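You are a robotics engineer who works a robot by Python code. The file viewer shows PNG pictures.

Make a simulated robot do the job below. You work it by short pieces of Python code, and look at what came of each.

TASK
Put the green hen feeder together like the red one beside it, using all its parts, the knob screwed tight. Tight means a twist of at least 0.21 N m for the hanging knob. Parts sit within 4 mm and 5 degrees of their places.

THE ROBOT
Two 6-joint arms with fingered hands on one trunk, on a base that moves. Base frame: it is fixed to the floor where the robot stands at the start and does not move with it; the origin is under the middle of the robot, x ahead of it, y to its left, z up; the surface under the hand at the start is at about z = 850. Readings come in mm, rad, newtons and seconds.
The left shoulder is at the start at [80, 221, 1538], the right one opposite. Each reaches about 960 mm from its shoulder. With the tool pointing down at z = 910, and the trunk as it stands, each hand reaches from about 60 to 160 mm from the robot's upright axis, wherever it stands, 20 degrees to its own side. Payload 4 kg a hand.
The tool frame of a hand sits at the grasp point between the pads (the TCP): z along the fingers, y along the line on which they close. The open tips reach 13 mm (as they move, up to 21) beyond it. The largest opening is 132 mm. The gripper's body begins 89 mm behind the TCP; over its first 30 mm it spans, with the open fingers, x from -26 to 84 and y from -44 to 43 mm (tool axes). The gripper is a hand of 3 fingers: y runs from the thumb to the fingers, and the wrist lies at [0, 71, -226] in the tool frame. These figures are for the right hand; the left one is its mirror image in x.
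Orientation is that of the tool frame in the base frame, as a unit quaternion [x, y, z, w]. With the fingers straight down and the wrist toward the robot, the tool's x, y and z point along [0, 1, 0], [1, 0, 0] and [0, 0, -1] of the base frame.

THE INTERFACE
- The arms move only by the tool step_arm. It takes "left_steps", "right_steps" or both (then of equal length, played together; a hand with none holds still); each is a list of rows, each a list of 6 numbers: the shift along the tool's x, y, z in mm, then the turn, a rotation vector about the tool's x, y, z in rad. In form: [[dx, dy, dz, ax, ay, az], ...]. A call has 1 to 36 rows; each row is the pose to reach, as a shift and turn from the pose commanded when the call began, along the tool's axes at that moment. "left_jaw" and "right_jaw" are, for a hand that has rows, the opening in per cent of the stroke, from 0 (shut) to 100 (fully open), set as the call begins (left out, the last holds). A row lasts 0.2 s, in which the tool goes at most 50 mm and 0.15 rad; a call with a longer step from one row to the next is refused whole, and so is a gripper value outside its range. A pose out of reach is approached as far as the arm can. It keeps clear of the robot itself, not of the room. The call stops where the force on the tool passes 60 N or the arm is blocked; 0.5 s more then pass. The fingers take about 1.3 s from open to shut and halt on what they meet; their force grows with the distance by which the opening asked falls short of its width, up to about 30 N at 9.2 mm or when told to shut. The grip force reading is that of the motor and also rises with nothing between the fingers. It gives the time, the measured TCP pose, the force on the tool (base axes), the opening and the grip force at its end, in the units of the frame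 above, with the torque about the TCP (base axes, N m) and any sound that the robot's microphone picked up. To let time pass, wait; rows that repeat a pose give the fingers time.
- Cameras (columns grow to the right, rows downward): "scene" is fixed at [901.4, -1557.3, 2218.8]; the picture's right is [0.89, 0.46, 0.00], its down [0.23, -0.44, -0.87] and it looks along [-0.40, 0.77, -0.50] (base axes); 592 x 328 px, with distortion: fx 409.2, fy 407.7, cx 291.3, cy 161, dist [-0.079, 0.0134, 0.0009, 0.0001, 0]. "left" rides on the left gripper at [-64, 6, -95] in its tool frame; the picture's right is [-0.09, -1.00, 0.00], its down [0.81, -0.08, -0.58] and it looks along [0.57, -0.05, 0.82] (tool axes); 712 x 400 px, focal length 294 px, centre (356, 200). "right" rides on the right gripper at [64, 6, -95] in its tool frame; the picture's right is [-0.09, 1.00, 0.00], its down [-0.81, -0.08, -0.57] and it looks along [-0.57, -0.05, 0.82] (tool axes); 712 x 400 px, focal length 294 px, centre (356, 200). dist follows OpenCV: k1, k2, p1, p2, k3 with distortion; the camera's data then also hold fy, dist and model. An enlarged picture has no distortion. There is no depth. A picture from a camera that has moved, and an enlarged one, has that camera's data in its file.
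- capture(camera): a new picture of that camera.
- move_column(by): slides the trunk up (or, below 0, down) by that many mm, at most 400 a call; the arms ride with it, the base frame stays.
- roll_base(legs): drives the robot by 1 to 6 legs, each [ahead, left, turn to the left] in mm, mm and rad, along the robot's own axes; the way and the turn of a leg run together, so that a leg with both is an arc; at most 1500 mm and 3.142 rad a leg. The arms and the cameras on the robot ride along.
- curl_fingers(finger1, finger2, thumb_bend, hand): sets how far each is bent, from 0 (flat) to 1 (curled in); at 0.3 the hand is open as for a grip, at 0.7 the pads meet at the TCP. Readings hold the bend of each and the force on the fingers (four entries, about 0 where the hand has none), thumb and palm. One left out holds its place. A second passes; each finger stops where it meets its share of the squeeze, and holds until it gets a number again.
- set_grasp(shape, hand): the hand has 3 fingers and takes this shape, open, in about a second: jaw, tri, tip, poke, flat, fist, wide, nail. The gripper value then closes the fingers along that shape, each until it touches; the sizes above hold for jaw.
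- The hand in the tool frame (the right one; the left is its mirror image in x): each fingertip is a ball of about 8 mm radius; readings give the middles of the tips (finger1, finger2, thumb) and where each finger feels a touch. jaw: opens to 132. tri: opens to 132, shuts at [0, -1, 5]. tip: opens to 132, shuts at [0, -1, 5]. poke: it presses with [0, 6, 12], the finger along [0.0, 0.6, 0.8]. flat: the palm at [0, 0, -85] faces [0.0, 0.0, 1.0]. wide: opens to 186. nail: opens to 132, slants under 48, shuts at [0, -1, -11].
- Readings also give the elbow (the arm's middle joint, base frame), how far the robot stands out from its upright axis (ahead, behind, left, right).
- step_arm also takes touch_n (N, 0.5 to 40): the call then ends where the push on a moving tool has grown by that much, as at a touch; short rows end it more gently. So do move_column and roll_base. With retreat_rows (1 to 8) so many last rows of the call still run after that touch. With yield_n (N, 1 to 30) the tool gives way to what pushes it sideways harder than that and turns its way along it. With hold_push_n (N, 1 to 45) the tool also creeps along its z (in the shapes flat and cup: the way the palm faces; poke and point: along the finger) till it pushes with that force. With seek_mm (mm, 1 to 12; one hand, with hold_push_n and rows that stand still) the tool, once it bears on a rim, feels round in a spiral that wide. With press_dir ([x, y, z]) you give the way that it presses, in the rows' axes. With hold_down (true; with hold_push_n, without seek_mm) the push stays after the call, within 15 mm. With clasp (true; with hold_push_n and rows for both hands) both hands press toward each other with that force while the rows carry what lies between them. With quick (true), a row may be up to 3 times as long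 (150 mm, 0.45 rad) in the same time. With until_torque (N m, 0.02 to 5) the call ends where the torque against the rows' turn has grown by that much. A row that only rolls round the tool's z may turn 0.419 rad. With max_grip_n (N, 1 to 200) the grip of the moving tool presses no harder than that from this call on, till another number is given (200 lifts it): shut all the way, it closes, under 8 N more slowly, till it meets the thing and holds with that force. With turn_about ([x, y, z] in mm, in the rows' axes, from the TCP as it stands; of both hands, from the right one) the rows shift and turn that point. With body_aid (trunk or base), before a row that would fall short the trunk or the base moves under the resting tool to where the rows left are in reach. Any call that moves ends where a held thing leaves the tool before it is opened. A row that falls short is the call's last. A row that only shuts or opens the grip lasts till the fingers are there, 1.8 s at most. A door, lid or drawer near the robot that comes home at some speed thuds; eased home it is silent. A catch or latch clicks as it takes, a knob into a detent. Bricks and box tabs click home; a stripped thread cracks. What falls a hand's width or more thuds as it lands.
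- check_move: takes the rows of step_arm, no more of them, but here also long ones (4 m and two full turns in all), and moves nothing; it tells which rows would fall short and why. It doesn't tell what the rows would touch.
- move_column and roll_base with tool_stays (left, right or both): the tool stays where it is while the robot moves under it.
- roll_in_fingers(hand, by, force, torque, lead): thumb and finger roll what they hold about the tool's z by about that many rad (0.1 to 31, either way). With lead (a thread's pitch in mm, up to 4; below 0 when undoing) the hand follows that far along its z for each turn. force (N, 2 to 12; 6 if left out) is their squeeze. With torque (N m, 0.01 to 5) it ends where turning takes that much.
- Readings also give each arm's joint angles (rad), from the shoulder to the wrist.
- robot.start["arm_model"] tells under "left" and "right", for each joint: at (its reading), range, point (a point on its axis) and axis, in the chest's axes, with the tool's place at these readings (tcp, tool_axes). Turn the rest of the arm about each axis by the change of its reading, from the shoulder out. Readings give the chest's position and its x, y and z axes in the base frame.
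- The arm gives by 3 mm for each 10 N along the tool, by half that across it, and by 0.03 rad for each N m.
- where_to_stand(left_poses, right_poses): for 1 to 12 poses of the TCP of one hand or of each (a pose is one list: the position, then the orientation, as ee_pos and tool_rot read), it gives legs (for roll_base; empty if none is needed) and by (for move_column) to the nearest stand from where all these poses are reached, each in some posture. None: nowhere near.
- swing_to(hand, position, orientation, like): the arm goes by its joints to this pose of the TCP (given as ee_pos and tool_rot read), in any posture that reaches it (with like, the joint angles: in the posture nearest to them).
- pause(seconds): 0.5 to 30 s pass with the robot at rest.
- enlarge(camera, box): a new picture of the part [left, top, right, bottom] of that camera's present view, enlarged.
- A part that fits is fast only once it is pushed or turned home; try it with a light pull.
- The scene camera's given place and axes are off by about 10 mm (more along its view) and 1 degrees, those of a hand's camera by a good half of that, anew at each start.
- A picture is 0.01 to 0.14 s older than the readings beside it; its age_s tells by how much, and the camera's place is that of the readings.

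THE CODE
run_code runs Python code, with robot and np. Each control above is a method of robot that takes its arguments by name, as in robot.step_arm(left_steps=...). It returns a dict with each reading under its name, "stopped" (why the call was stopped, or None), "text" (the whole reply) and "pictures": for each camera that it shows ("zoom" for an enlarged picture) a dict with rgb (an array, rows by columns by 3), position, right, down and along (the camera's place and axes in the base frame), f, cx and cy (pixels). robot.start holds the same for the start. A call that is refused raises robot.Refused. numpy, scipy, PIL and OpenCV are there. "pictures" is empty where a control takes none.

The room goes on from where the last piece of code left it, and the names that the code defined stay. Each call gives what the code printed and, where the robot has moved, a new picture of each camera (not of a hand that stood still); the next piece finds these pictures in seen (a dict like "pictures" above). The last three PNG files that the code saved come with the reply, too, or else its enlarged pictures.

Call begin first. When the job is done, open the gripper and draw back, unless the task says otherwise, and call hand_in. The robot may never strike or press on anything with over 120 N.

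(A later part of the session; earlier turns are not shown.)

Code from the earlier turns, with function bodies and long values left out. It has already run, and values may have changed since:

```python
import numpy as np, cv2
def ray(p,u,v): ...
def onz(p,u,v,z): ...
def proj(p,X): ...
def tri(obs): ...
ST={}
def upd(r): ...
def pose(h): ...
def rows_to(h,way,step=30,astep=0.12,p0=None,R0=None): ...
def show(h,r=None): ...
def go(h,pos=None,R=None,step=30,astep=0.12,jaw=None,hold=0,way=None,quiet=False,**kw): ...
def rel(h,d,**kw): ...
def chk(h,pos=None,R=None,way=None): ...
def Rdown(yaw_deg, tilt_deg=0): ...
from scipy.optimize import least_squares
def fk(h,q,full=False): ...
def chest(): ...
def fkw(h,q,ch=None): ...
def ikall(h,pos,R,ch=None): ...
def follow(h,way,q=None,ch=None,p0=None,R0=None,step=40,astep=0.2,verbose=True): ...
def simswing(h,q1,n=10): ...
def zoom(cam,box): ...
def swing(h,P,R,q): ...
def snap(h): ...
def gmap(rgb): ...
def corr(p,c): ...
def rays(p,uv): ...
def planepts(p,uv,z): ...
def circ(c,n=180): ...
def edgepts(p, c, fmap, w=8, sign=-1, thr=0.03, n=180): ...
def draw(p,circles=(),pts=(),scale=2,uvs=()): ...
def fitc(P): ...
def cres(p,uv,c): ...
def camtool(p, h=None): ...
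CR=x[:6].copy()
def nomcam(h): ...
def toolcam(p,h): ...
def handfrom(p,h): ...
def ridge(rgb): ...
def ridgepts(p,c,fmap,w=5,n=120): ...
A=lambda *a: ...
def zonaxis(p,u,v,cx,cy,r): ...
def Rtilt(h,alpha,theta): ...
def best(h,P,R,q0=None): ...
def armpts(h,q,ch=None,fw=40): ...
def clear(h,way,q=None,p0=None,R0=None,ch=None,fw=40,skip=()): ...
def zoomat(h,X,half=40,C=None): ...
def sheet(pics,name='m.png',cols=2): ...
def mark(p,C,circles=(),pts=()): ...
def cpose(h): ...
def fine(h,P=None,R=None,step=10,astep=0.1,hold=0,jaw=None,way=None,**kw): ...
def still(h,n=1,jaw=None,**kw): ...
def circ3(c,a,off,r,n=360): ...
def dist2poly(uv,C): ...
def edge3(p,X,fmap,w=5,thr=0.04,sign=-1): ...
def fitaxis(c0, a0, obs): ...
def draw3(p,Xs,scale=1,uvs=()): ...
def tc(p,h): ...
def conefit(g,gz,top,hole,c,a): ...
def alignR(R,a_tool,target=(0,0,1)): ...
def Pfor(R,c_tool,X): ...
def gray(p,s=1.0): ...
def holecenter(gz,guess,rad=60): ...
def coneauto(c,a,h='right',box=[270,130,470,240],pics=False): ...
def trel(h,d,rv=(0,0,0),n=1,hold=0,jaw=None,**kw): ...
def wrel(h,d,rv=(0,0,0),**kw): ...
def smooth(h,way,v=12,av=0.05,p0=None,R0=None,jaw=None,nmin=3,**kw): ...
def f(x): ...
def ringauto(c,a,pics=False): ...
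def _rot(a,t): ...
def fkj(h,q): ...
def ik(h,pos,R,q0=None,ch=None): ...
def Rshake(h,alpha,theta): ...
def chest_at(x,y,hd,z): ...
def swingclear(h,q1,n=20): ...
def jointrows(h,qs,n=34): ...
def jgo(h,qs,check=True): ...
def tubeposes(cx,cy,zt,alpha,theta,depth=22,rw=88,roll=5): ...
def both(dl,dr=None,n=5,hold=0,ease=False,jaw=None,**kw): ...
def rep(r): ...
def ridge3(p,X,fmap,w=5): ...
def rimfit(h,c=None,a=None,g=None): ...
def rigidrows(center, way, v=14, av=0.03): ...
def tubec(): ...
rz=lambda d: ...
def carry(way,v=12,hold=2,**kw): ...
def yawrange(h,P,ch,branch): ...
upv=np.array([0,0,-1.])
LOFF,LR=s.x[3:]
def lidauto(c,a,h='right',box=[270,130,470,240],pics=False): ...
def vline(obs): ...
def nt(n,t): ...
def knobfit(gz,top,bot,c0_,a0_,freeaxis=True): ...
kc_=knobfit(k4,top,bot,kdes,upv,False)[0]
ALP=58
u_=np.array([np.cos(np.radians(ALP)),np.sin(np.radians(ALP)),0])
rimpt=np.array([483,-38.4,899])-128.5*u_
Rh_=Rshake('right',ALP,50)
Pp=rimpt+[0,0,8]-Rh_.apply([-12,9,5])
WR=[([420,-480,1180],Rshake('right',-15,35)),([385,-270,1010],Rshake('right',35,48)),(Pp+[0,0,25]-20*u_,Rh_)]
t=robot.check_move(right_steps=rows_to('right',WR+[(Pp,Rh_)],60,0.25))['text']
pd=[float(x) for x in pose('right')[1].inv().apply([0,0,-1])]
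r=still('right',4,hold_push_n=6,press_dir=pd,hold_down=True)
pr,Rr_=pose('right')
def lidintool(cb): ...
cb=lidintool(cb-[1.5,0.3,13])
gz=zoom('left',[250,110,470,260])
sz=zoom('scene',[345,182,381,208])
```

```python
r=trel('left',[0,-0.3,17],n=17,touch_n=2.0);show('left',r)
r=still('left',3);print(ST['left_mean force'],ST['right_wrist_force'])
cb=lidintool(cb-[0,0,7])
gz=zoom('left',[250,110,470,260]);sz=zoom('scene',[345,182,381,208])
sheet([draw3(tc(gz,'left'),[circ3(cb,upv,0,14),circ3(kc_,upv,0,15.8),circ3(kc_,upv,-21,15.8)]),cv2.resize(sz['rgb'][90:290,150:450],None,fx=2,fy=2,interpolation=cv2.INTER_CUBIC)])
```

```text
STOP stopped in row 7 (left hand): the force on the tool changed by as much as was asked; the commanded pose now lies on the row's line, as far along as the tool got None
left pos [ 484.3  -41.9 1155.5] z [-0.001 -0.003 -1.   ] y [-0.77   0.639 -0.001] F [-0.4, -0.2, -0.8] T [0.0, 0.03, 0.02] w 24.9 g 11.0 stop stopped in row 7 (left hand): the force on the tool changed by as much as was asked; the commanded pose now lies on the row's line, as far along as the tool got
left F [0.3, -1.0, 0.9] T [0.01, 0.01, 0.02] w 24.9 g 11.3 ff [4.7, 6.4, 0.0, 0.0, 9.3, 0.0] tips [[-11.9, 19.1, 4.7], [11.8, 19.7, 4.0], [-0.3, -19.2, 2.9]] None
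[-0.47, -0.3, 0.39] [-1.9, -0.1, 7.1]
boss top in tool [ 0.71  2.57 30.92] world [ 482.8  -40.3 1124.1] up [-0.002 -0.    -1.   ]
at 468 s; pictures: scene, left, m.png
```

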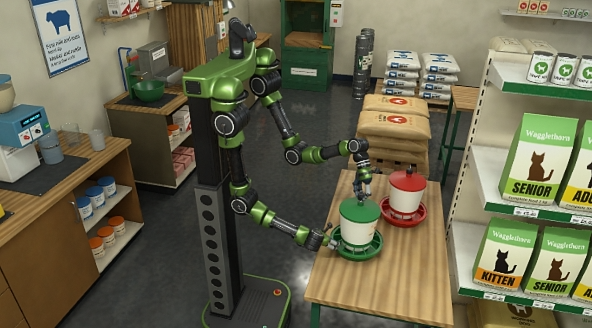

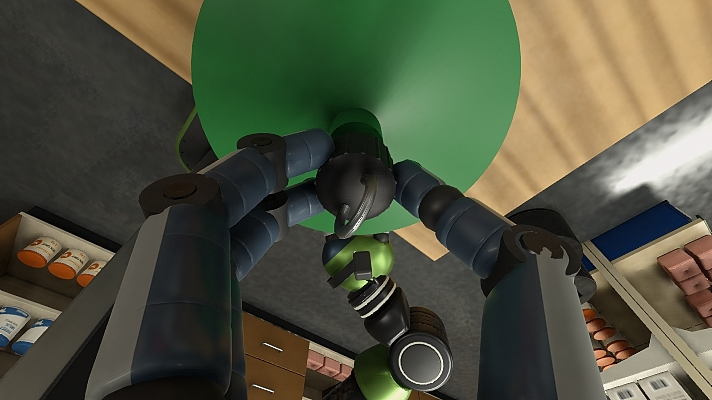

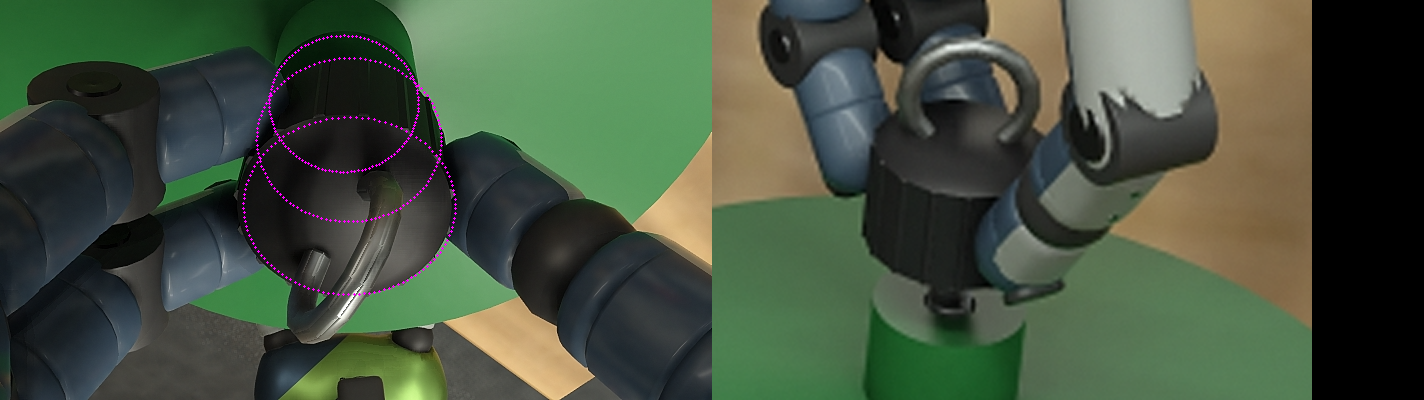

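```python
TA=[0.3,2.5,0]
r=still('left',3,hold_push_n=3);print(ST['left_mean force'],ST["left joints allow a turn about the tool's z of"])
cb=lidintool(cb)
r=trel('left',[0,0,0],rv=[0,0,0.9],n=12,hold=2,turn_about=TA,hold_push_n=3,until_torque=0.12);show('left',r);print(r['text'][-900:])
cb=lidintool(cb)
gz=zoom('left',[250,110,470,260]);sz=zoom('scene',[345,182,381,208])
sheet([draw3(tc(gz,'left'),[circ3(cb,upv,0,14),circ3(kc_,upv,0,15.8),circ3(kc_,upv,-21,15.8)]),cv2.resize(sz['rgb'][90:290,150:450],None,fx=2,fy=2,interpolation=cv2.INTER_CUBIC)])
```

```text
left F [0.6, -0.7, 3.5] T [0.02, 0.0, 0.0] w 24.9 g 10.8 ff [4.8, 6.4, 0.0, 0.0, 9.2, 0.0] tips [[-11.9, 19.1, 4.7], [11.8, 19.7, 4.0], [-0.3, -19.2, 2.9]] None
[-0.09, 0.31, 2.27] [1.047, -0.349]
boss top in tool [ 0.41  2.9  30.57] world [ 483.4  -40.9 1125.2] up [-0.001 -0.001 -1.   ]
left pos [ 483.   -43.1 1154.3] z [-0.    -0.004 -1.   ] y [ 0.022  1.    -0.004] F [0.8, 1.2, 2.9] T [0.01, 0.01, -0.01] w 24.9 g 11.1 stop None
[410.1, -140.3, 922.3]
right_tool_rot: [0.791, 0.441, 0.37, -0.207]
right_wrist_force: [-0.8, 0.6, 5.5]
right_mean force: [-1.69, 0.58, 6.36]
right_still pressing with: 6
right_ft_torque: [-0.07, 0.0, -0.03]
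right_gripper_width: 7.2
right_grip_force: 0.1
right_shape: jaw
right_bend: [0.68, 0.68, 0.67]
right_finger forces: [0.1, 6.0, 0.0, 0.0, 0.0, 0.0]
right_fingertips: [[11.1, 10.9, 4.7], [-11.4, 11.1, 5.5], [0.6, -12.7, 4.7]]
right_touch: [-, [-17.3, 10.6, 9.6], -]
right_joint angles: [0.098, -0.012, 0.0, 1.304, 1.042, -1.553, 0.18]
right_elbow: [61.0, -365.6, 1198.1]
left joints allow a turn about the tool's z of: [0.175, -1.222]
trunk travel left (down, up): [-826.0, 14.0]
robot x, y, heading: [-100.7, -177.7, 0.23]
stands out: [688.0, 290.0, 309.0, 312.0]
chest position: [-95.6, -176.7, 1573.3]
chest axes: [[0.9733, 0.2296, -0.0016], [-0.2296, 0.9733, 0.0002], [0.0016, 0.0001, 1.0]]
boss top in tool [ 1.01  3.06 30.04] world [ 481.9  -39.7 1124.7] up [-0.002 -0.003 -1.   ]
at 472 s; pictures: scene, left, m.png
```

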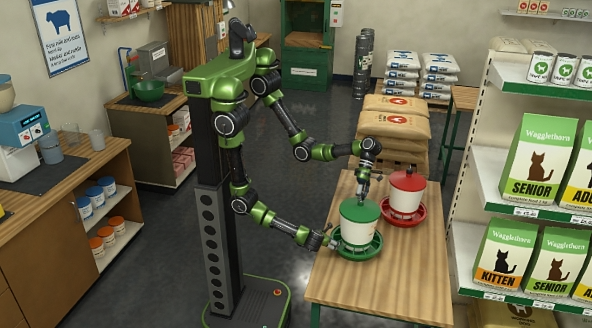

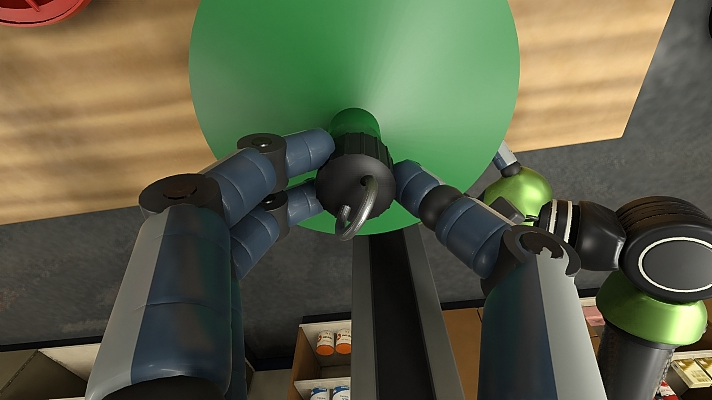

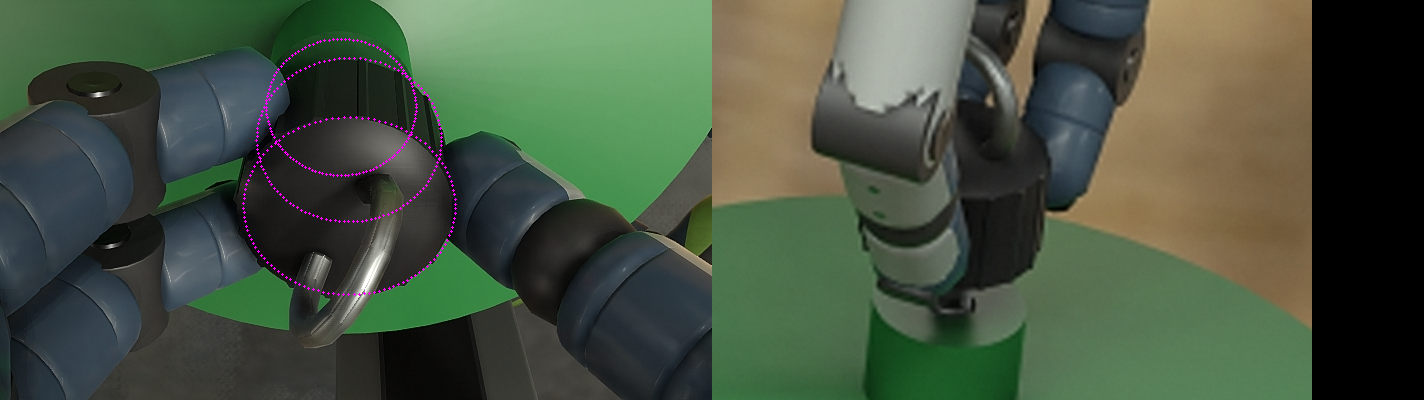

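```python
for i in range(4):
    r=trel('left',[0,0,-0.8],hold=3);print(ST['left_mean force'],ST['left_ee_pos'],ST['right_mean force']);cb=lidintool(cb)
    if ST['left_mean force'][2]<-2:break
```

```text
[0.61, -0.12, 1.98] [482.8, -43.0, 1154.3] [-1.46, 0.23, 6.26]
boss top in tool [ 0.94  3.21 30.12] world [ 481.8  -39.6 1124.6] up [-0.002 -0.003 -1.   ]
[-0.08, -0.08, 0.08] [484.2, -43.1, 1154.5] [-0.71, 1.35, 5.95]
boss top in tool [ 1.99  2.96 30.29] world [ 482.4  -39.7 1124.7] up [-0.001 -0.005 -1.   ]
[0.21, 0.16, -0.54] [482.6, -42.5, 1155.8] [-0.19, 0.03, 5.15]
boss top in tool [ 1.79  2.96 30.96] world [ 481.8  -38.8 1124.3] up [-0.001 -0.002 -1.   ]
[-0.08, 0.08, -0.55] [482.9, -43.2, 1158.2] [-0.26, 0.57, 6.77]
boss top in tool [ 1.37  2.75 32.4 ] world [ 481.3  -39.3 1124.2] up [-0.001 -0.004 -1.   ]
at 477 s; pictures: scene
```

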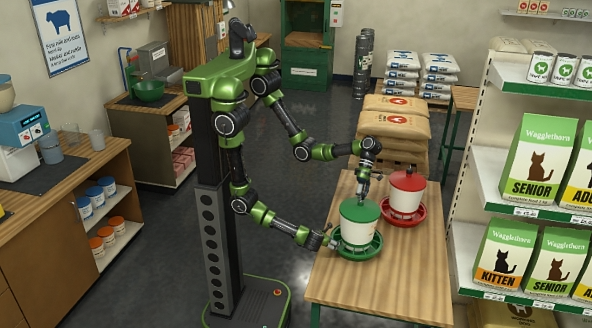

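```python
import io,contextlib
def qlid(cb):
    with contextlib.redirect_stdout(io.StringIO()): return lidintool(cb)
r=trel('left',[0,0,-1],rv=[0,0,-1.1],n=10,hold=1,turn_about=TA);cb=lidintool(cb);print(ST["left joints allow a turn about the tool's z of"])
def probe(x,y):
    global cb
    d=cb-np.array([x,y,33.0]);trel('left',[0,0,min(0,d[2])],hold=0);trel('left',[d[0],d[1],max(0,d[2])],hold=1);cb=qlid(np.array([x,y,33.0]))
    with contextlib.redirect_stdout(io.StringIO()):
        r=trel('left',[0,0,8],n=10,touch_n=2.0);r2=still('left',3)
    cb=qlid(cb-[0,0,2.5]);print((x,y),'->',cb.round(2),ST['left_mean force'],'stopped' if r['stopped'] else 'free');return cb[2]
for xy in((0.3,2.6),(-1.3,2.6),(1.9,2.6),(0.3,1.0),(0.3,4.2)):
    if probe(*xy)<28.7:break
```

```text
boss top in tool [ 0.52  2.4  33.76] world [ 483.   -40.6 1123.7] up [-0.002  0.    -1.   ]
[1.222, -0.175]
(0.3, 2.6) -> [ 1.51  2.31 30.03] [-0.09, 0.12, 0.07] stopped
(-1.3, 2.6) -> [-3.52  3.81 30.33] [0.06, -0.1, -0.1] stopped
(1.9, 2.6) -> [ 3.32  2.03 24.85] [-1.27, -0.58, 0.25] free
at 492 s; pictures: scene, left
```

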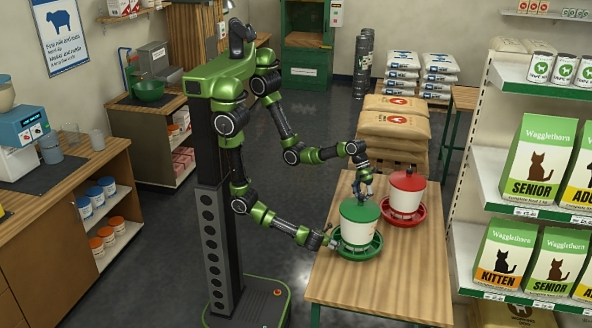

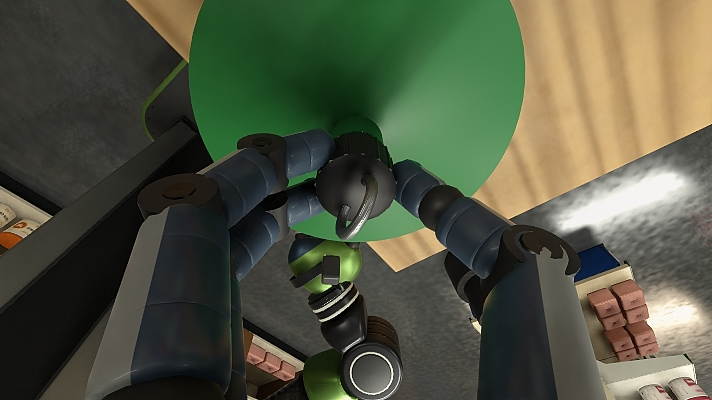

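```python
f=pose('left')[1].inv().apply(ST['left_mean force']);print(f)
r=trel('left',[0.5*np.sign(f[0]),0.3*np.sign(f[1]),0],hold=3);print(ST['left_mean force']);cb=lidintool(cb)
r=trel('left',[0,0,9],n=12,touch_n=2.5);r=still('left',3);print(ST['left_mean force'],ST['right_mean force']);cb=lidintool(cb-[0,0,2])
gz=zoom('left',[250,110,470,260]);sz=zoom('scene',[345,182,381,208])
sheet([gz,cv2.resize(sz['rgb'][90:290,150:450],None,fx=2,fy=2,interpolation=cv2.INTER_CUBIC)])
```

```text
[ 1.116  0.839 -0.25 ]
[-0.82, -0.25, -0.27]
boss top in tool [ 2.54  2.65 25.35] world [ 482.5  -40.8 1124.6] up [-0.002  0.001 -1.   ]
STOP stopped in row 7 (left hand): the force on the tool changed by as much as was asked; the commanded pose now lies on the row's line, as far along as the tool got None
left F [-1.9, 0.1, -1.2] T [-0.02, 0.05, 0.0] w 25.3 g 12.8 ff [6.0, 8.1, 0.0, 0.0, 9.0, 0.1] tips [[-11.7, 19.0, 4.6], [11.7, 19.4, 4.3], [-0.3, -19.2, 2.9]] None
[-0.58, -0.45, -0.68] [0.2, 0.32, 6.22]
boss top in tool [ 2.38  2.09 20.4 ] world [ 483.2  -40.8 1124.4] up [-0.002  0.002 -1.   ]
at 495 s; pictures: scene, left, m.png
```

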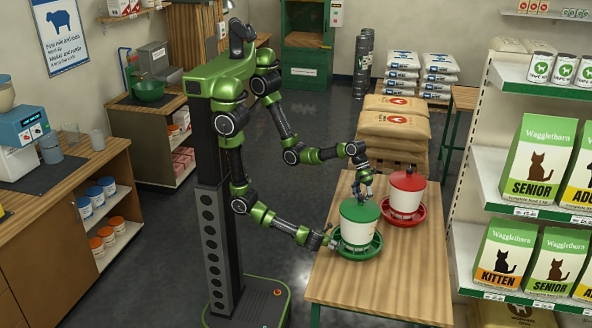

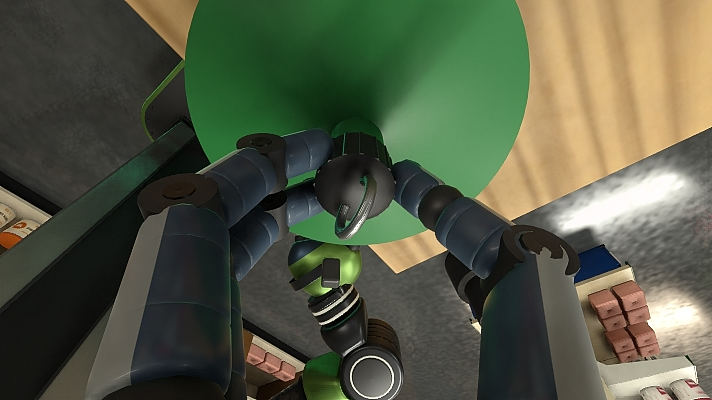

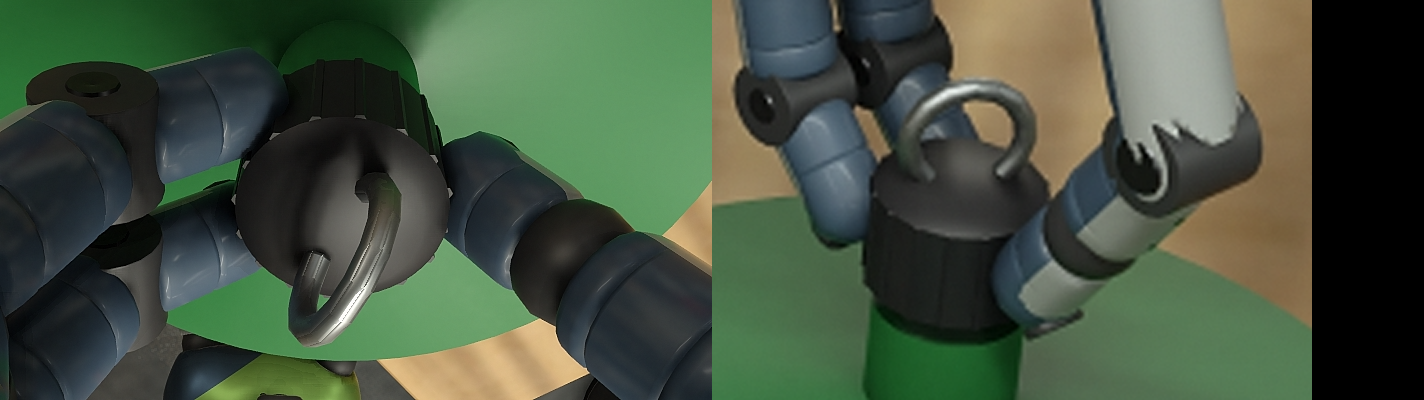

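```python
r=still('left',5,hold_push_n=3);print(ST['left_mean force']);cb=lidintool(cb)
TA=[float(cb[0]),float(cb[1]),0]
r=trel('left',[0,0,0],rv=[0,0,1.05],n=12,hold=2,turn_about=TA,hold_push_n=3,until_torque=0.15);show('left',r);print(ST['left_mean force'],r.get('heard'))
cb=lidintool(cb)
gz=zoom('left',[250,110,470,260]);sz=zoom('scene',[345,182,381,208])
sheet([gz,cv2.resize(sz['rgb'][90:290,150:450],None,fx=2,fy=2,interpolation=cv2.INTER_CUBIC)])
```

```text
left F [-0.8, 0.2, 3.4] T [0.03, 0.08, 0.04] w 25.4 g 12.3 ff [6.3, 8.1, 0.1, 0.0, 10.4, 0.0] tips [[-11.7, 19.0, 4.6], [11.7, 19.4, 4.3], [-0.3, -19.2, 2.9]] None
[-1.51, 0.31, 2.57]
boss top in tool [ 2.26  2.27 19.85] world [ 483.6  -41.  1125. ] up [-0.005  0.001 -1.   ]
left pos [ 484.5  -42.3 1144.3] z [ 0.002  0.002 -1.   ] y [-0.026  1.     0.002] F [-2.0, 1.5, 3.9] T [0.01, 0.04, 0.01] w 23.2 g 4.7 stop None
[-2.67, 1.17, 3.15] None
boss top in tool [ 2.09  2.27 19.56] world [ 482.2  -40.8 1124.5] up [-0.004 -0.    -1.   ]
at 500 s; pictures: scene, left, m.png
```

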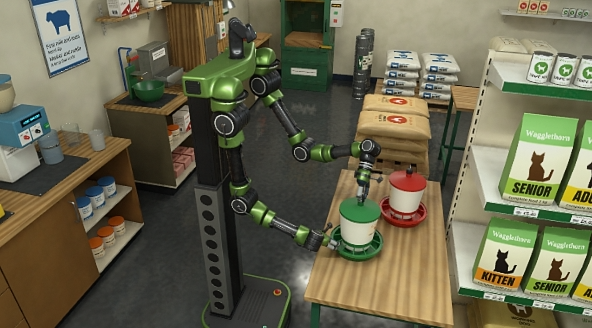

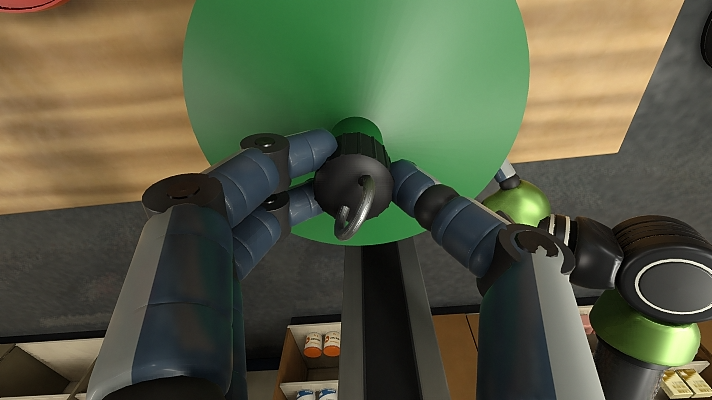

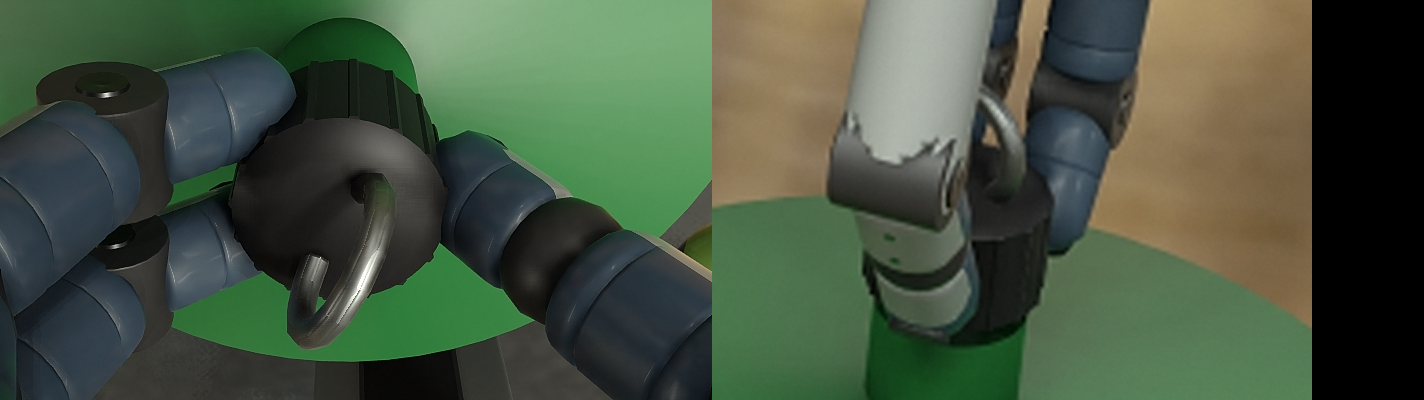

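```python
r=trel('left',[0.4,0.2,-0.6],hold=1);r=still('left',3,jaw=33);print(ST['left_mean force'])
k5=zoom('left',[250,110,470,260])
r=trel('left',[0,0,0],rv=[0,0,-0.95],n=9,hold=1,turn_about=TA);cb=lidintool(cb)
d=cb-[1.9,2.2,20.0]
if np.abs(d).max()>0.5: trel('left',d,hold=1);cb=lidintool(cb)
k6=zoom('left',[250,110,470,260])
r=upd(robot.roll_in_fingers(hand='left',by=1.5,force=6,torque=0.15,lead=1.25));print(r['text'])
cb=lidintool(cb)
k7=zoom('left',[250,110,470,260]);sz=zoom('scene',[345,182,381,208])
sheet([k5,k6,k7,cv2.resize(sz['rgb'][90:290,150:450],None,fx=2,fy=2,interpolation=cv2.INTER_CUBIC)])
```

```text
left F [0.5, 0.7, -0.5] T [0.03, 0.01, -0.04] w 44.4 g 0.0 ff [0.0, 0.0, 0.0, 0.0, 0.0, 0.0] tips [[-11.7, 28.7, 4.4], [11.5, 29.5, 4.5], [0.2, -30.4, 4.2]] None
[-0.52, 0.53, 0.84]
boss top in tool [ 1.92  2.39 18.98] world [ 483.2  -40.  1125.6] up [ 0. -0. -1.]
boss top in tool [ 2.36  2.25 19.83] world [ 482.6  -41.2 1125.3] up [-0.001  0.002 -1.   ]
t: 520.5
left_ee_pos: [484.2, -39.3, 1145.7]
left_tool_rot: [-0.089, 0.996, 0.002, 0.001]
left_wrist_force: [-0.6, -0.2, 0.4]
left_mean force: [0.44, -0.21, 0.05]
left_ft_torque: [-0.02, 0.0, -0.02]
left_gripper_width: 31.2
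left_grip_force: 0.1
left_shape: tip
left_bend: [0.6, 0.6, 0.6]
left_finger forces: [0.0, 0.0, 0.0, 0.0, 0.0, 0.0]
left_fingertips: [[-11.5, 24.9, 6.4], [12.4, 23.9, 6.3], [-0.3, -26.4, 3.5]]
left_joint angles: [-0.284, 0.504, 0.0, 1.499, 0.682, -1.758, 2.019]
left_elbow: [142.4, 45.8, 1264.3]
right_ee_pos: [409.9, -140.7, 921.4]
right_tool_rot: [0.791, 0.441, 0.37, -0.207]
right_wrist_force: [-1.2, -0.2, 7.4]
right_mean force: [-0.21, -0.48, 6.01]
right_still pressing with: 6
right_ft_torque: [-0.05, -0.08, 0.03]
right_gripper_width: 6.9
right_grip_force: 0.0
right_shape: jaw
right_bend: [0.68, 0.68, 0.67]
right_finger forces: [0.1, 6.6, 0.1, 0.0, 0.0, 0.1]
right_fingertips: [[11.1, 10.9, 4.7], [-12.5, 10.7, 4.6], [0.6, -12.7, 4.7]]
right_touch: [-, [-16.9, 11.2, 9.8], -]
right_joint angles: [0.096, -0.012, 0.0, 1.304, 1.04, -1.552, 0.178]
right_elbow: [65.0, -370.7, 1195.4]
trunk travel left (down, up): [-826.0, 14.0]
robot x, y, heading: [-100.7, -177.7, 0.23]
stands out: [688.0, 290.0, 309.0, 312.0]
chest position: [-96.7, -176.9, 1573.3]
chest axes: [[0.9733, 0.2296, -0.0019], [-0.2296, 0.9733, 0.0004], [0.002, 0.0001, 1.0]]
fingers rolled: 1.501
strokes: 2
boss top in tool [ 1.65 -0.43 20.14] world [ 482.   -40.4 1124.7] up [-0.005  0.005 -1.   ]
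at 520 s; pictures: scene, left, m.png
```

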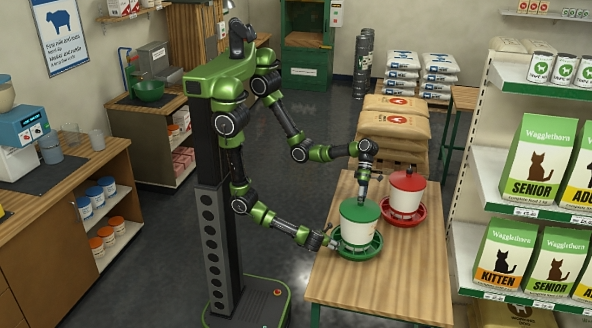

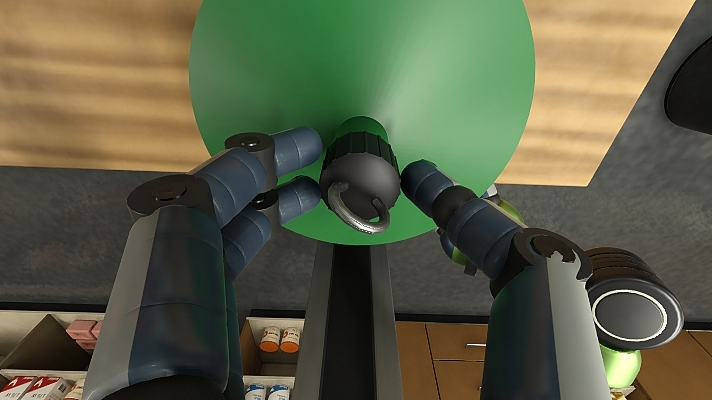

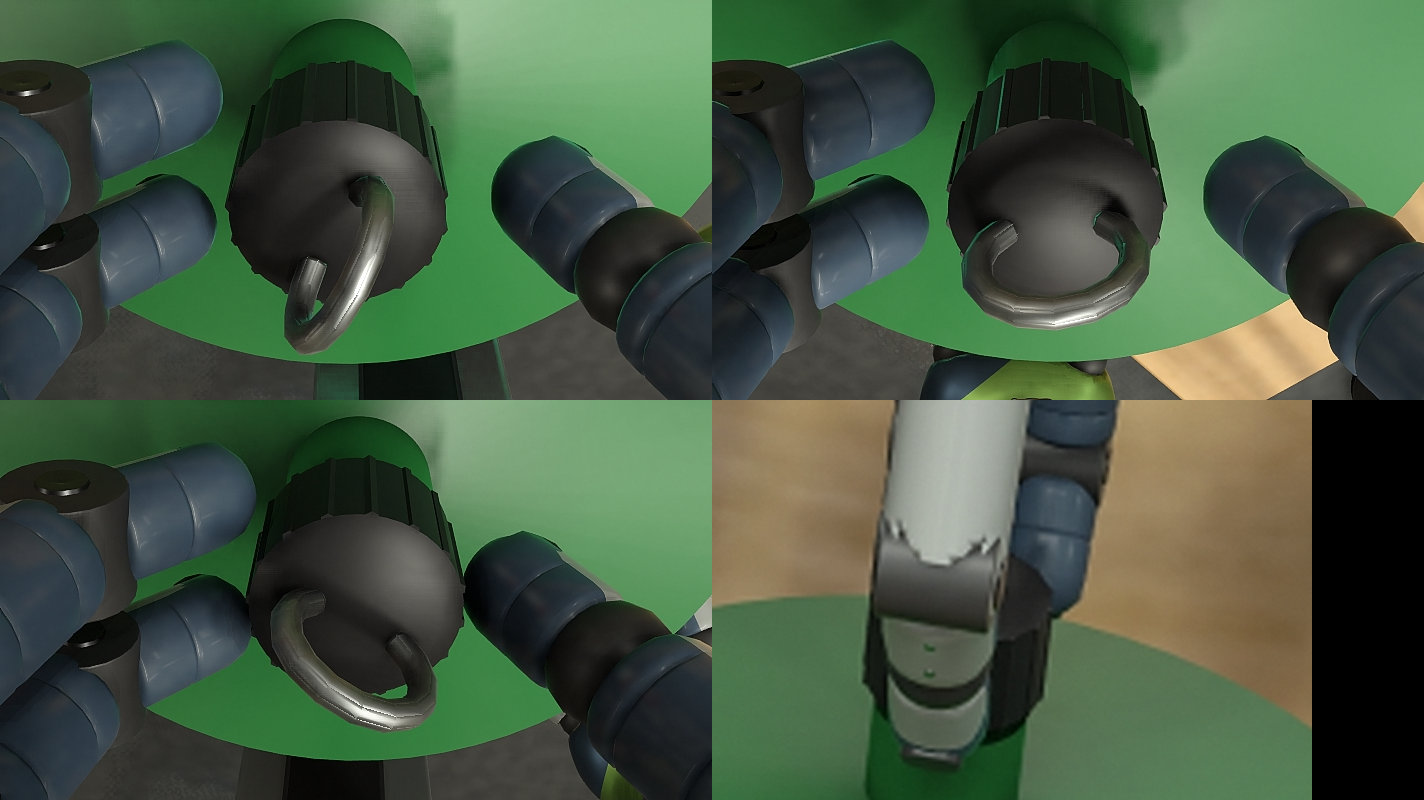

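```python
def rollrep(r):
    print({k:r[k] for k in r if k in('fingers rolled','strokes','heard','stopped') or 'stop' in k or 'end' in k},ST['left_ee_pos'],ST['left_gripper_width'],ST['right_mean force'],ST['right_ee_pos']);print(r['text'].split('chest axes')[-1][95:])
r=upd(robot.roll_in_fingers(hand='left',by=6.28,force=6,torque=0.15,lead=1.25));rollrep(r)
cb=lidintool(cb)
k8=zoom('left',[250,110,470,260]);sz=zoom('scene',[345,182,381,208]);gr=snap('right')
sheet([k7,k8,gr,cv2.resize(sz['rgb'][90:290,150:450],None,fx=2,fy=2,interpolation=cv2.INTER_CUBIC)])
```

```text
{'stopped': None, 'left_bend': [0.61, 0.61, 0.61], 'right_bend': [0.68, 0.68, 0.67], 'fingers rolled': 4.189, 'strokes': 8} [483.0, -39.5, 1143.5] 30.8 [-0.23, -0.42, 5.96] [409.8, -140.5, 921.4]
 4.189
strokes: 8
boss top in tool [ 0.8  -0.23 18.37] world [ 482.1  -40.2 1124.6] up [ 0.001 -0.002 -1.   ]
at 583 s; pictures: scene, m.png
```

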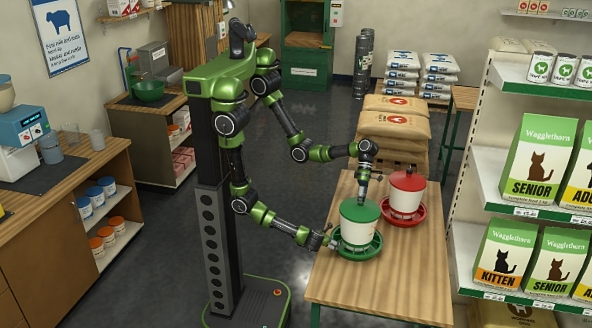

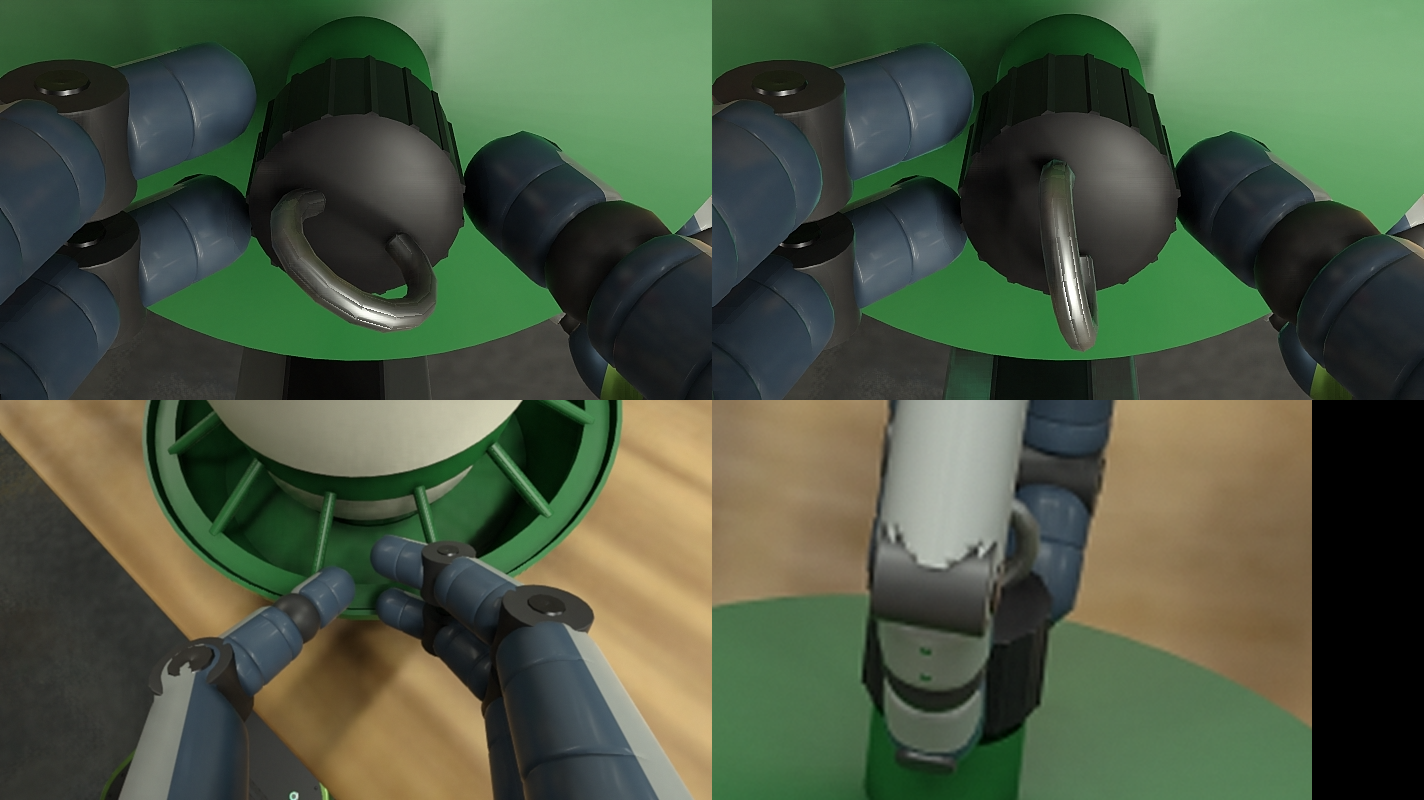

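```python
SZ=[sz];print(r['text'][-300:])
d=cb-[1.9,2.2,19.5];trel('left',d,hold=1,jaw=28);cb=lidintool(cb)
r=still('left',4,jaw=16);print(ST['left_mean force'])
for i in range(4):
    r=trel('left',[0,0,-0.8],hold=3);print(ST['left_mean force'],ST['left_ee_pos'],ST['right_mean force']);cb=lidintool(cb)
    if ST['left_mean force'][2]<-2:break
```

```text
1195.4]
trunk travel left (down, up): [-826.0, 14.0]
robot x, y, heading: [-100.7, -177.7, 0.23]
stands out: [687.0, 290.0, 309.0, 312.0]
chest position: [-96.7, -176.8, 1573.3]
chest axes: [[0.9733, 0.2296, -0.0019], [-0.2296, 0.9733, 0.0004], [0.0019, 0.0001, 1.0]]
fingers rolled: 4.189
strokes: 8
boss top in tool [ 1.92  2.42 19.78] world [ 482.5  -39.3 1124.3] up [ 0.001 -0.001 -1.   ]
left F [0.9, 0.2, -0.4] T [0.06, 0.02, -0.03] w 26.3 g 17.6 ff [7.5, 7.1, 0.0, 0.0, 14.6, 0.0] tips [[-11.8, 18.9, 4.3], [12.2, 19.8, 4.0], [-0.1, -19.1, 2.7]] None
[0.04, 0.56, -0.07]
[0.2, -0.21, -0.78] [484.1, -41.7, 1143.5] [-0.11, 0.39, 5.59]
boss top in tool [ 2.17  1.54 19.3 ] world [ 481.9  -38.1 1124.4] up [ 0.002 -0.    -1.   ]
[-0.22, -0.08, -2.38] [483.8, -40.9, 1144.6] [-1.11, -0.39, 5.41]
boss top in tool [ 1.89  1.61 19.58] world [ 482.6  -39.6 1125.8] up [ 0.002 -0.002 -1.   ]
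at 588 s; pictures: scene, left
```

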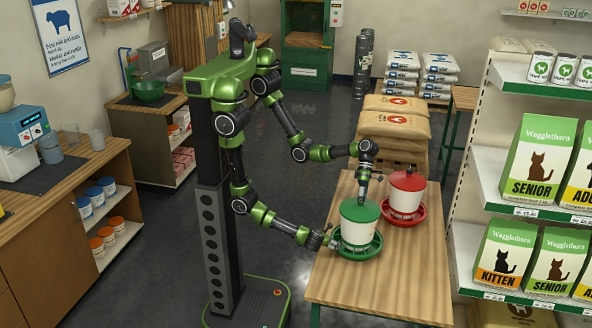

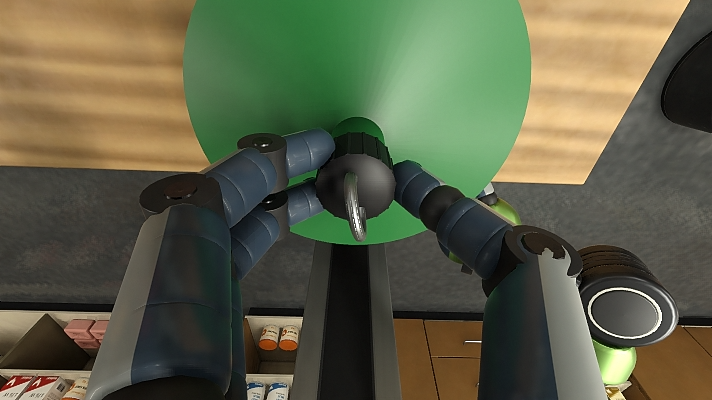

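```python
def knobgap():
    global cb
    cb=qlid(cb);gz=zoom('left',[290,115,430,245]);T2=tc(gz,'left');G=gmap(gz['rgb']);up=cpose('left')[1].inv().apply([0,0,1])
    k=cb+up*25
    for w in(14,6,4):
        e1=edge3(T2,circ3(k,up,0,16,120),G,w=w,thr=0.05,sign=1);ct=proj(T2,k)[0];e1=e1[e1[:,1]>ct[1]+40]
        e2=edge3(T2,circ3(k,up,-22,16,120),G,w=w,thr=0.05,sign=1);cbm=proj(T2,k-22*up)[0];e2=e2[e2[:,1]<cbm[1]-45]
        s=least_squares(lambda x:np.r_[dist2poly(e1,proj(T2,circ3(np.r_[cb[0],x[0],x[1]],up,0,16))),dist2poly(e2,proj(T2,circ3(np.r_[cb[0],x[0],x[1]],up,-22,16)))],k[1:],loss='soft_l1');k=np.r_[cb[0],s.x]
    return cb[2]-k[2],gz
TOT=0
def stroke(ang=1.1,tq=0.12,jaw=16,push=2,n=10):
    global cb,TOT
    with contextlib.redirect_stdout(io.StringIO()):
        still('left',2,jaw=33)
    back=ST["left joints allow a turn about the tool's z of"][1] if "left joints allow a turn about the tool's z of" in ST else -1
    yaw=np.degrees(np.arctan2(*pose('left')[1].apply([0,1,0])[1::-1]))
    b=np.radians(yaw-151);trel('left',[0,0,0],rv=[0,0,b],n=max(1,int(abs(b)/0.14)+1),hold=1,turn_about=[0,2.2,0])
    cb=qlid(cb);d=cb-[1.9,2.2,19.0]
    if np.abs(d).max()>0.6: trel('left',d,hold=1)
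    gap,gz=knobgap()
    with contextlib.redirect_stdout(io.StringIO()):
        still('left',3,jaw=jaw)
    R0=pose('left')[1];kw=dict(hold_push_n=push) if push else {}
    with contextlib.redirect_stdout(io.StringIO()):
        r=trel('left',[0,0,0],rv=[0,0,ang],n=n,turn_about=[0.3,2.2,0],until_torque=tq,**kw)
    t=(R0.inv()*pose('left')[1]).as_rotvec()[2];TOT+=t
    print('gap+knob',round(gap,2),'cb',cb.round(1),'turned',round(t,2),'tot',round(TOT,2),'F',ST['left_wrist_force'],'Tz',ST['left_ft_torque'][2],'w',ST['left_gripper_width'],'R',ST['right_wrist_force'],r['stopped'],r.get('heard'))
    return r,gz
trel('left',[0,0,1.2],hold=1)
GZ=[]
for i in range(4):
    r,gz=stroke();GZ.append(gz)
    if r['stopped']:break
sheet(GZ)
```

```text
gap+knob 22.34 cb [ 1.7  1.9 18.8] turned 1.1 tot 1.1 F [0.1, -2.0, 2.4] Tz 0.01 w 26.4 R [1.8, 1.1, 5.6] None None
gap+knob 22.04 cb [ 2.4  1.4 18.4] turned 1.1 tot 2.2 F [2.2, -0.9, 1.5] Tz 0.02 w 26.3 R [-0.9, -0.4, 6.3] None None
gap+knob 21.83 cb [ 1.8  1.5 18. ] turned 1.1 tot 3.3 F [1.6, -1.2, 2.4] Tz 0.04 w 25.6 R [0.2, -0.2, 6.6] None None
gap+knob 22.07 cb [ 2.1  1.8 18.6] turned 1.1 tot 4.39 F [1.3, -0.9, 1.9] Tz 0.01 w 26.7 R [-0.1, -0.6, 4.9] None None
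at 624 s; pictures: scene, left, m.png
```

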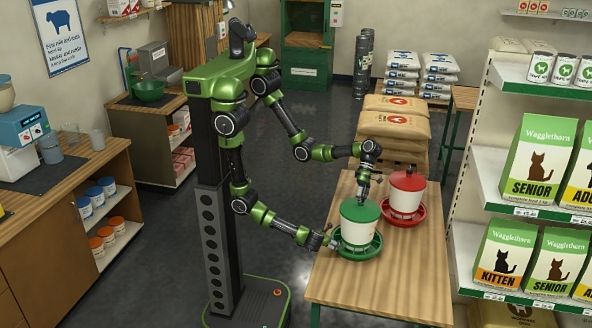

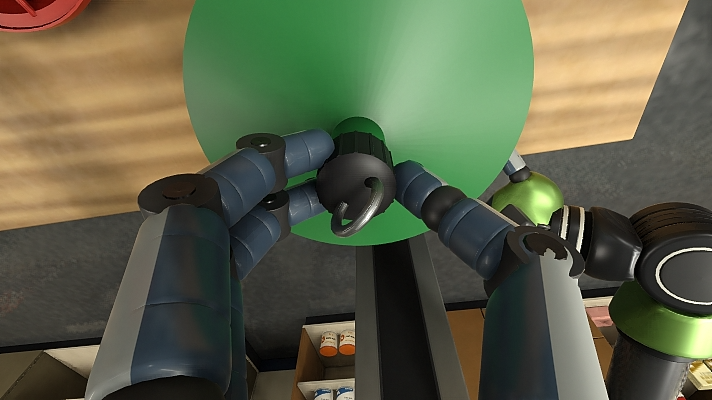

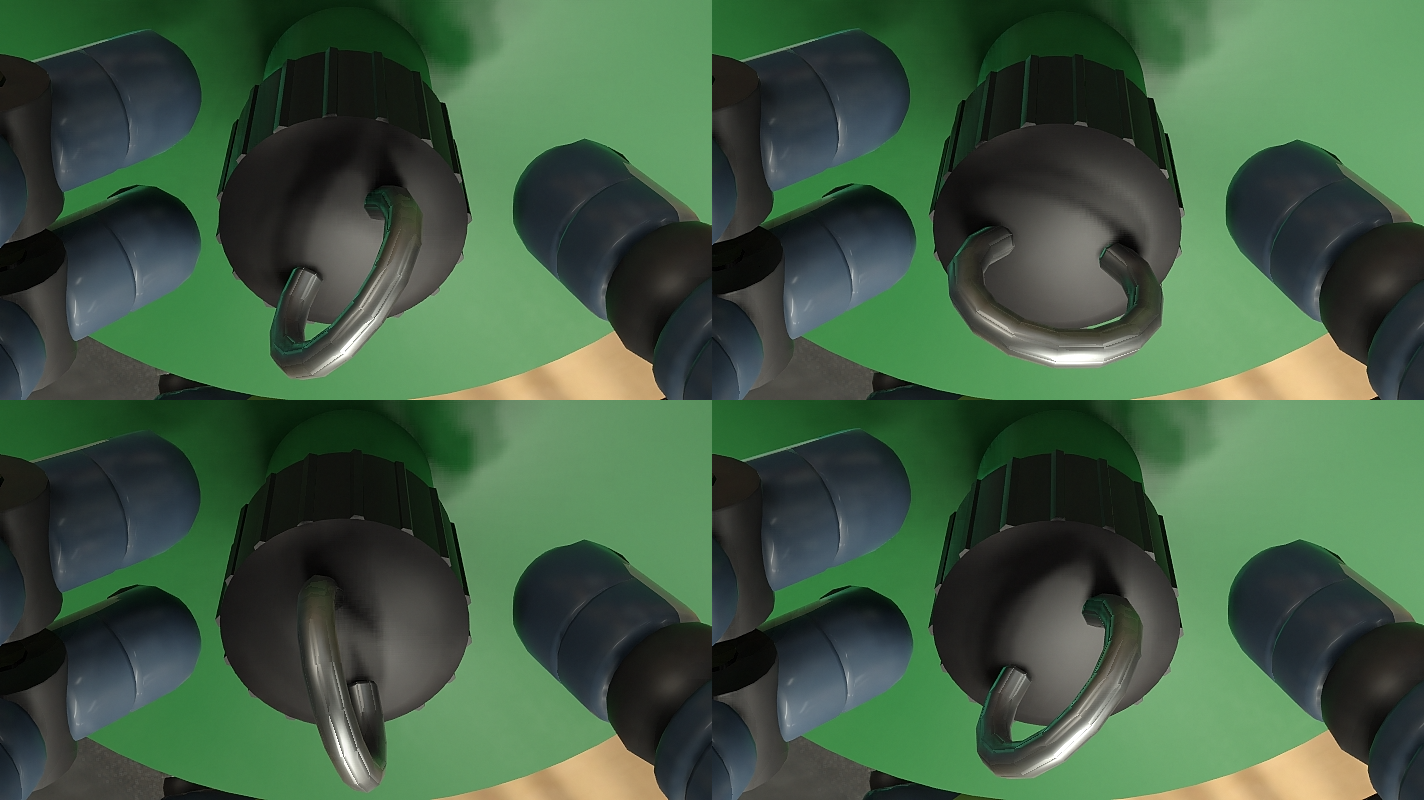

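```python
GZ2=[]
for i in range(8):
    r,gz=stroke();GZ2.append(gz)
    if r['stopped']:break
sz=zoom('scene',[345,182,381,208]);SZ.append(sz)
sheet([GZ[0],GZ2[-1]]+[cv2.resize(s_['rgb'][90:290,150:450],None,fx=2,fy=2,interpolation=cv2.INTER_CUBIC) for s_ in SZ[-2:]])
```

```text
gap+knob 21.73 cb [ 2.1  2.  18.7] turned 1.1 tot 5.49 F [1.4, -1.7, 1.9] Tz 0.02 w 25.7 R [0.8, 0.1, 6.8] None None
gap+knob 21.18 cb [ 2.1  1.6 19.6] turned 1.1 tot 6.59 F [0.6, -1.6, 1.1] Tz 0.02 w 25.6 R [0.4, 0.7, 7.2] None None
gap+knob 20.97 cb [ 2.9  2.  19.4] turned 1.1 tot 7.69 F [0.9, -1.4, 2.5] Tz 0.04 w 26.3 R [1.0, 0.9, 6.9] None None
gap+knob 20.94 cb [ 2.2  2.3 18.5] turned 1.1 tot 8.79 F [-1.0, 1.3, 1.9] Tz 0.05 w 25.0 R [1.3, -0.4, 5.7] None None
gap+knob 20.69 cb [ 1.5  2.  18.1] turned 1.1 tot 9.88 F [-1.1, 1.9, 0.9] Tz 0.03 w 25.8 R [-0.4, -0.5, 6.0] None None
gap+knob 20.37 cb [ 2.   1.5 18.1] turned 1.11 tot 10.99 F [1.1, -2.2, 2.2] Tz 0.05 w 27.1 R [0.0, 0.9, 6.8] None None
gap+knob 20.52 cb [ 1.9  2.2 17.8] turned 1.1 tot 12.09 F [0.5, 0.7, 1.7] Tz 0.01 w 25.2 R [0.1, 0.7, 4.5] None None
gap+knob 19.92 cb [ 2.2  1.7 18.3] turned 1.09 tot 13.18 F [1.2, -1.6, 2.2] Tz 0.01 w 27.1 R [0.4, 0.2, 5.5] None None
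at 697 s; pictures: scene, m.png
```

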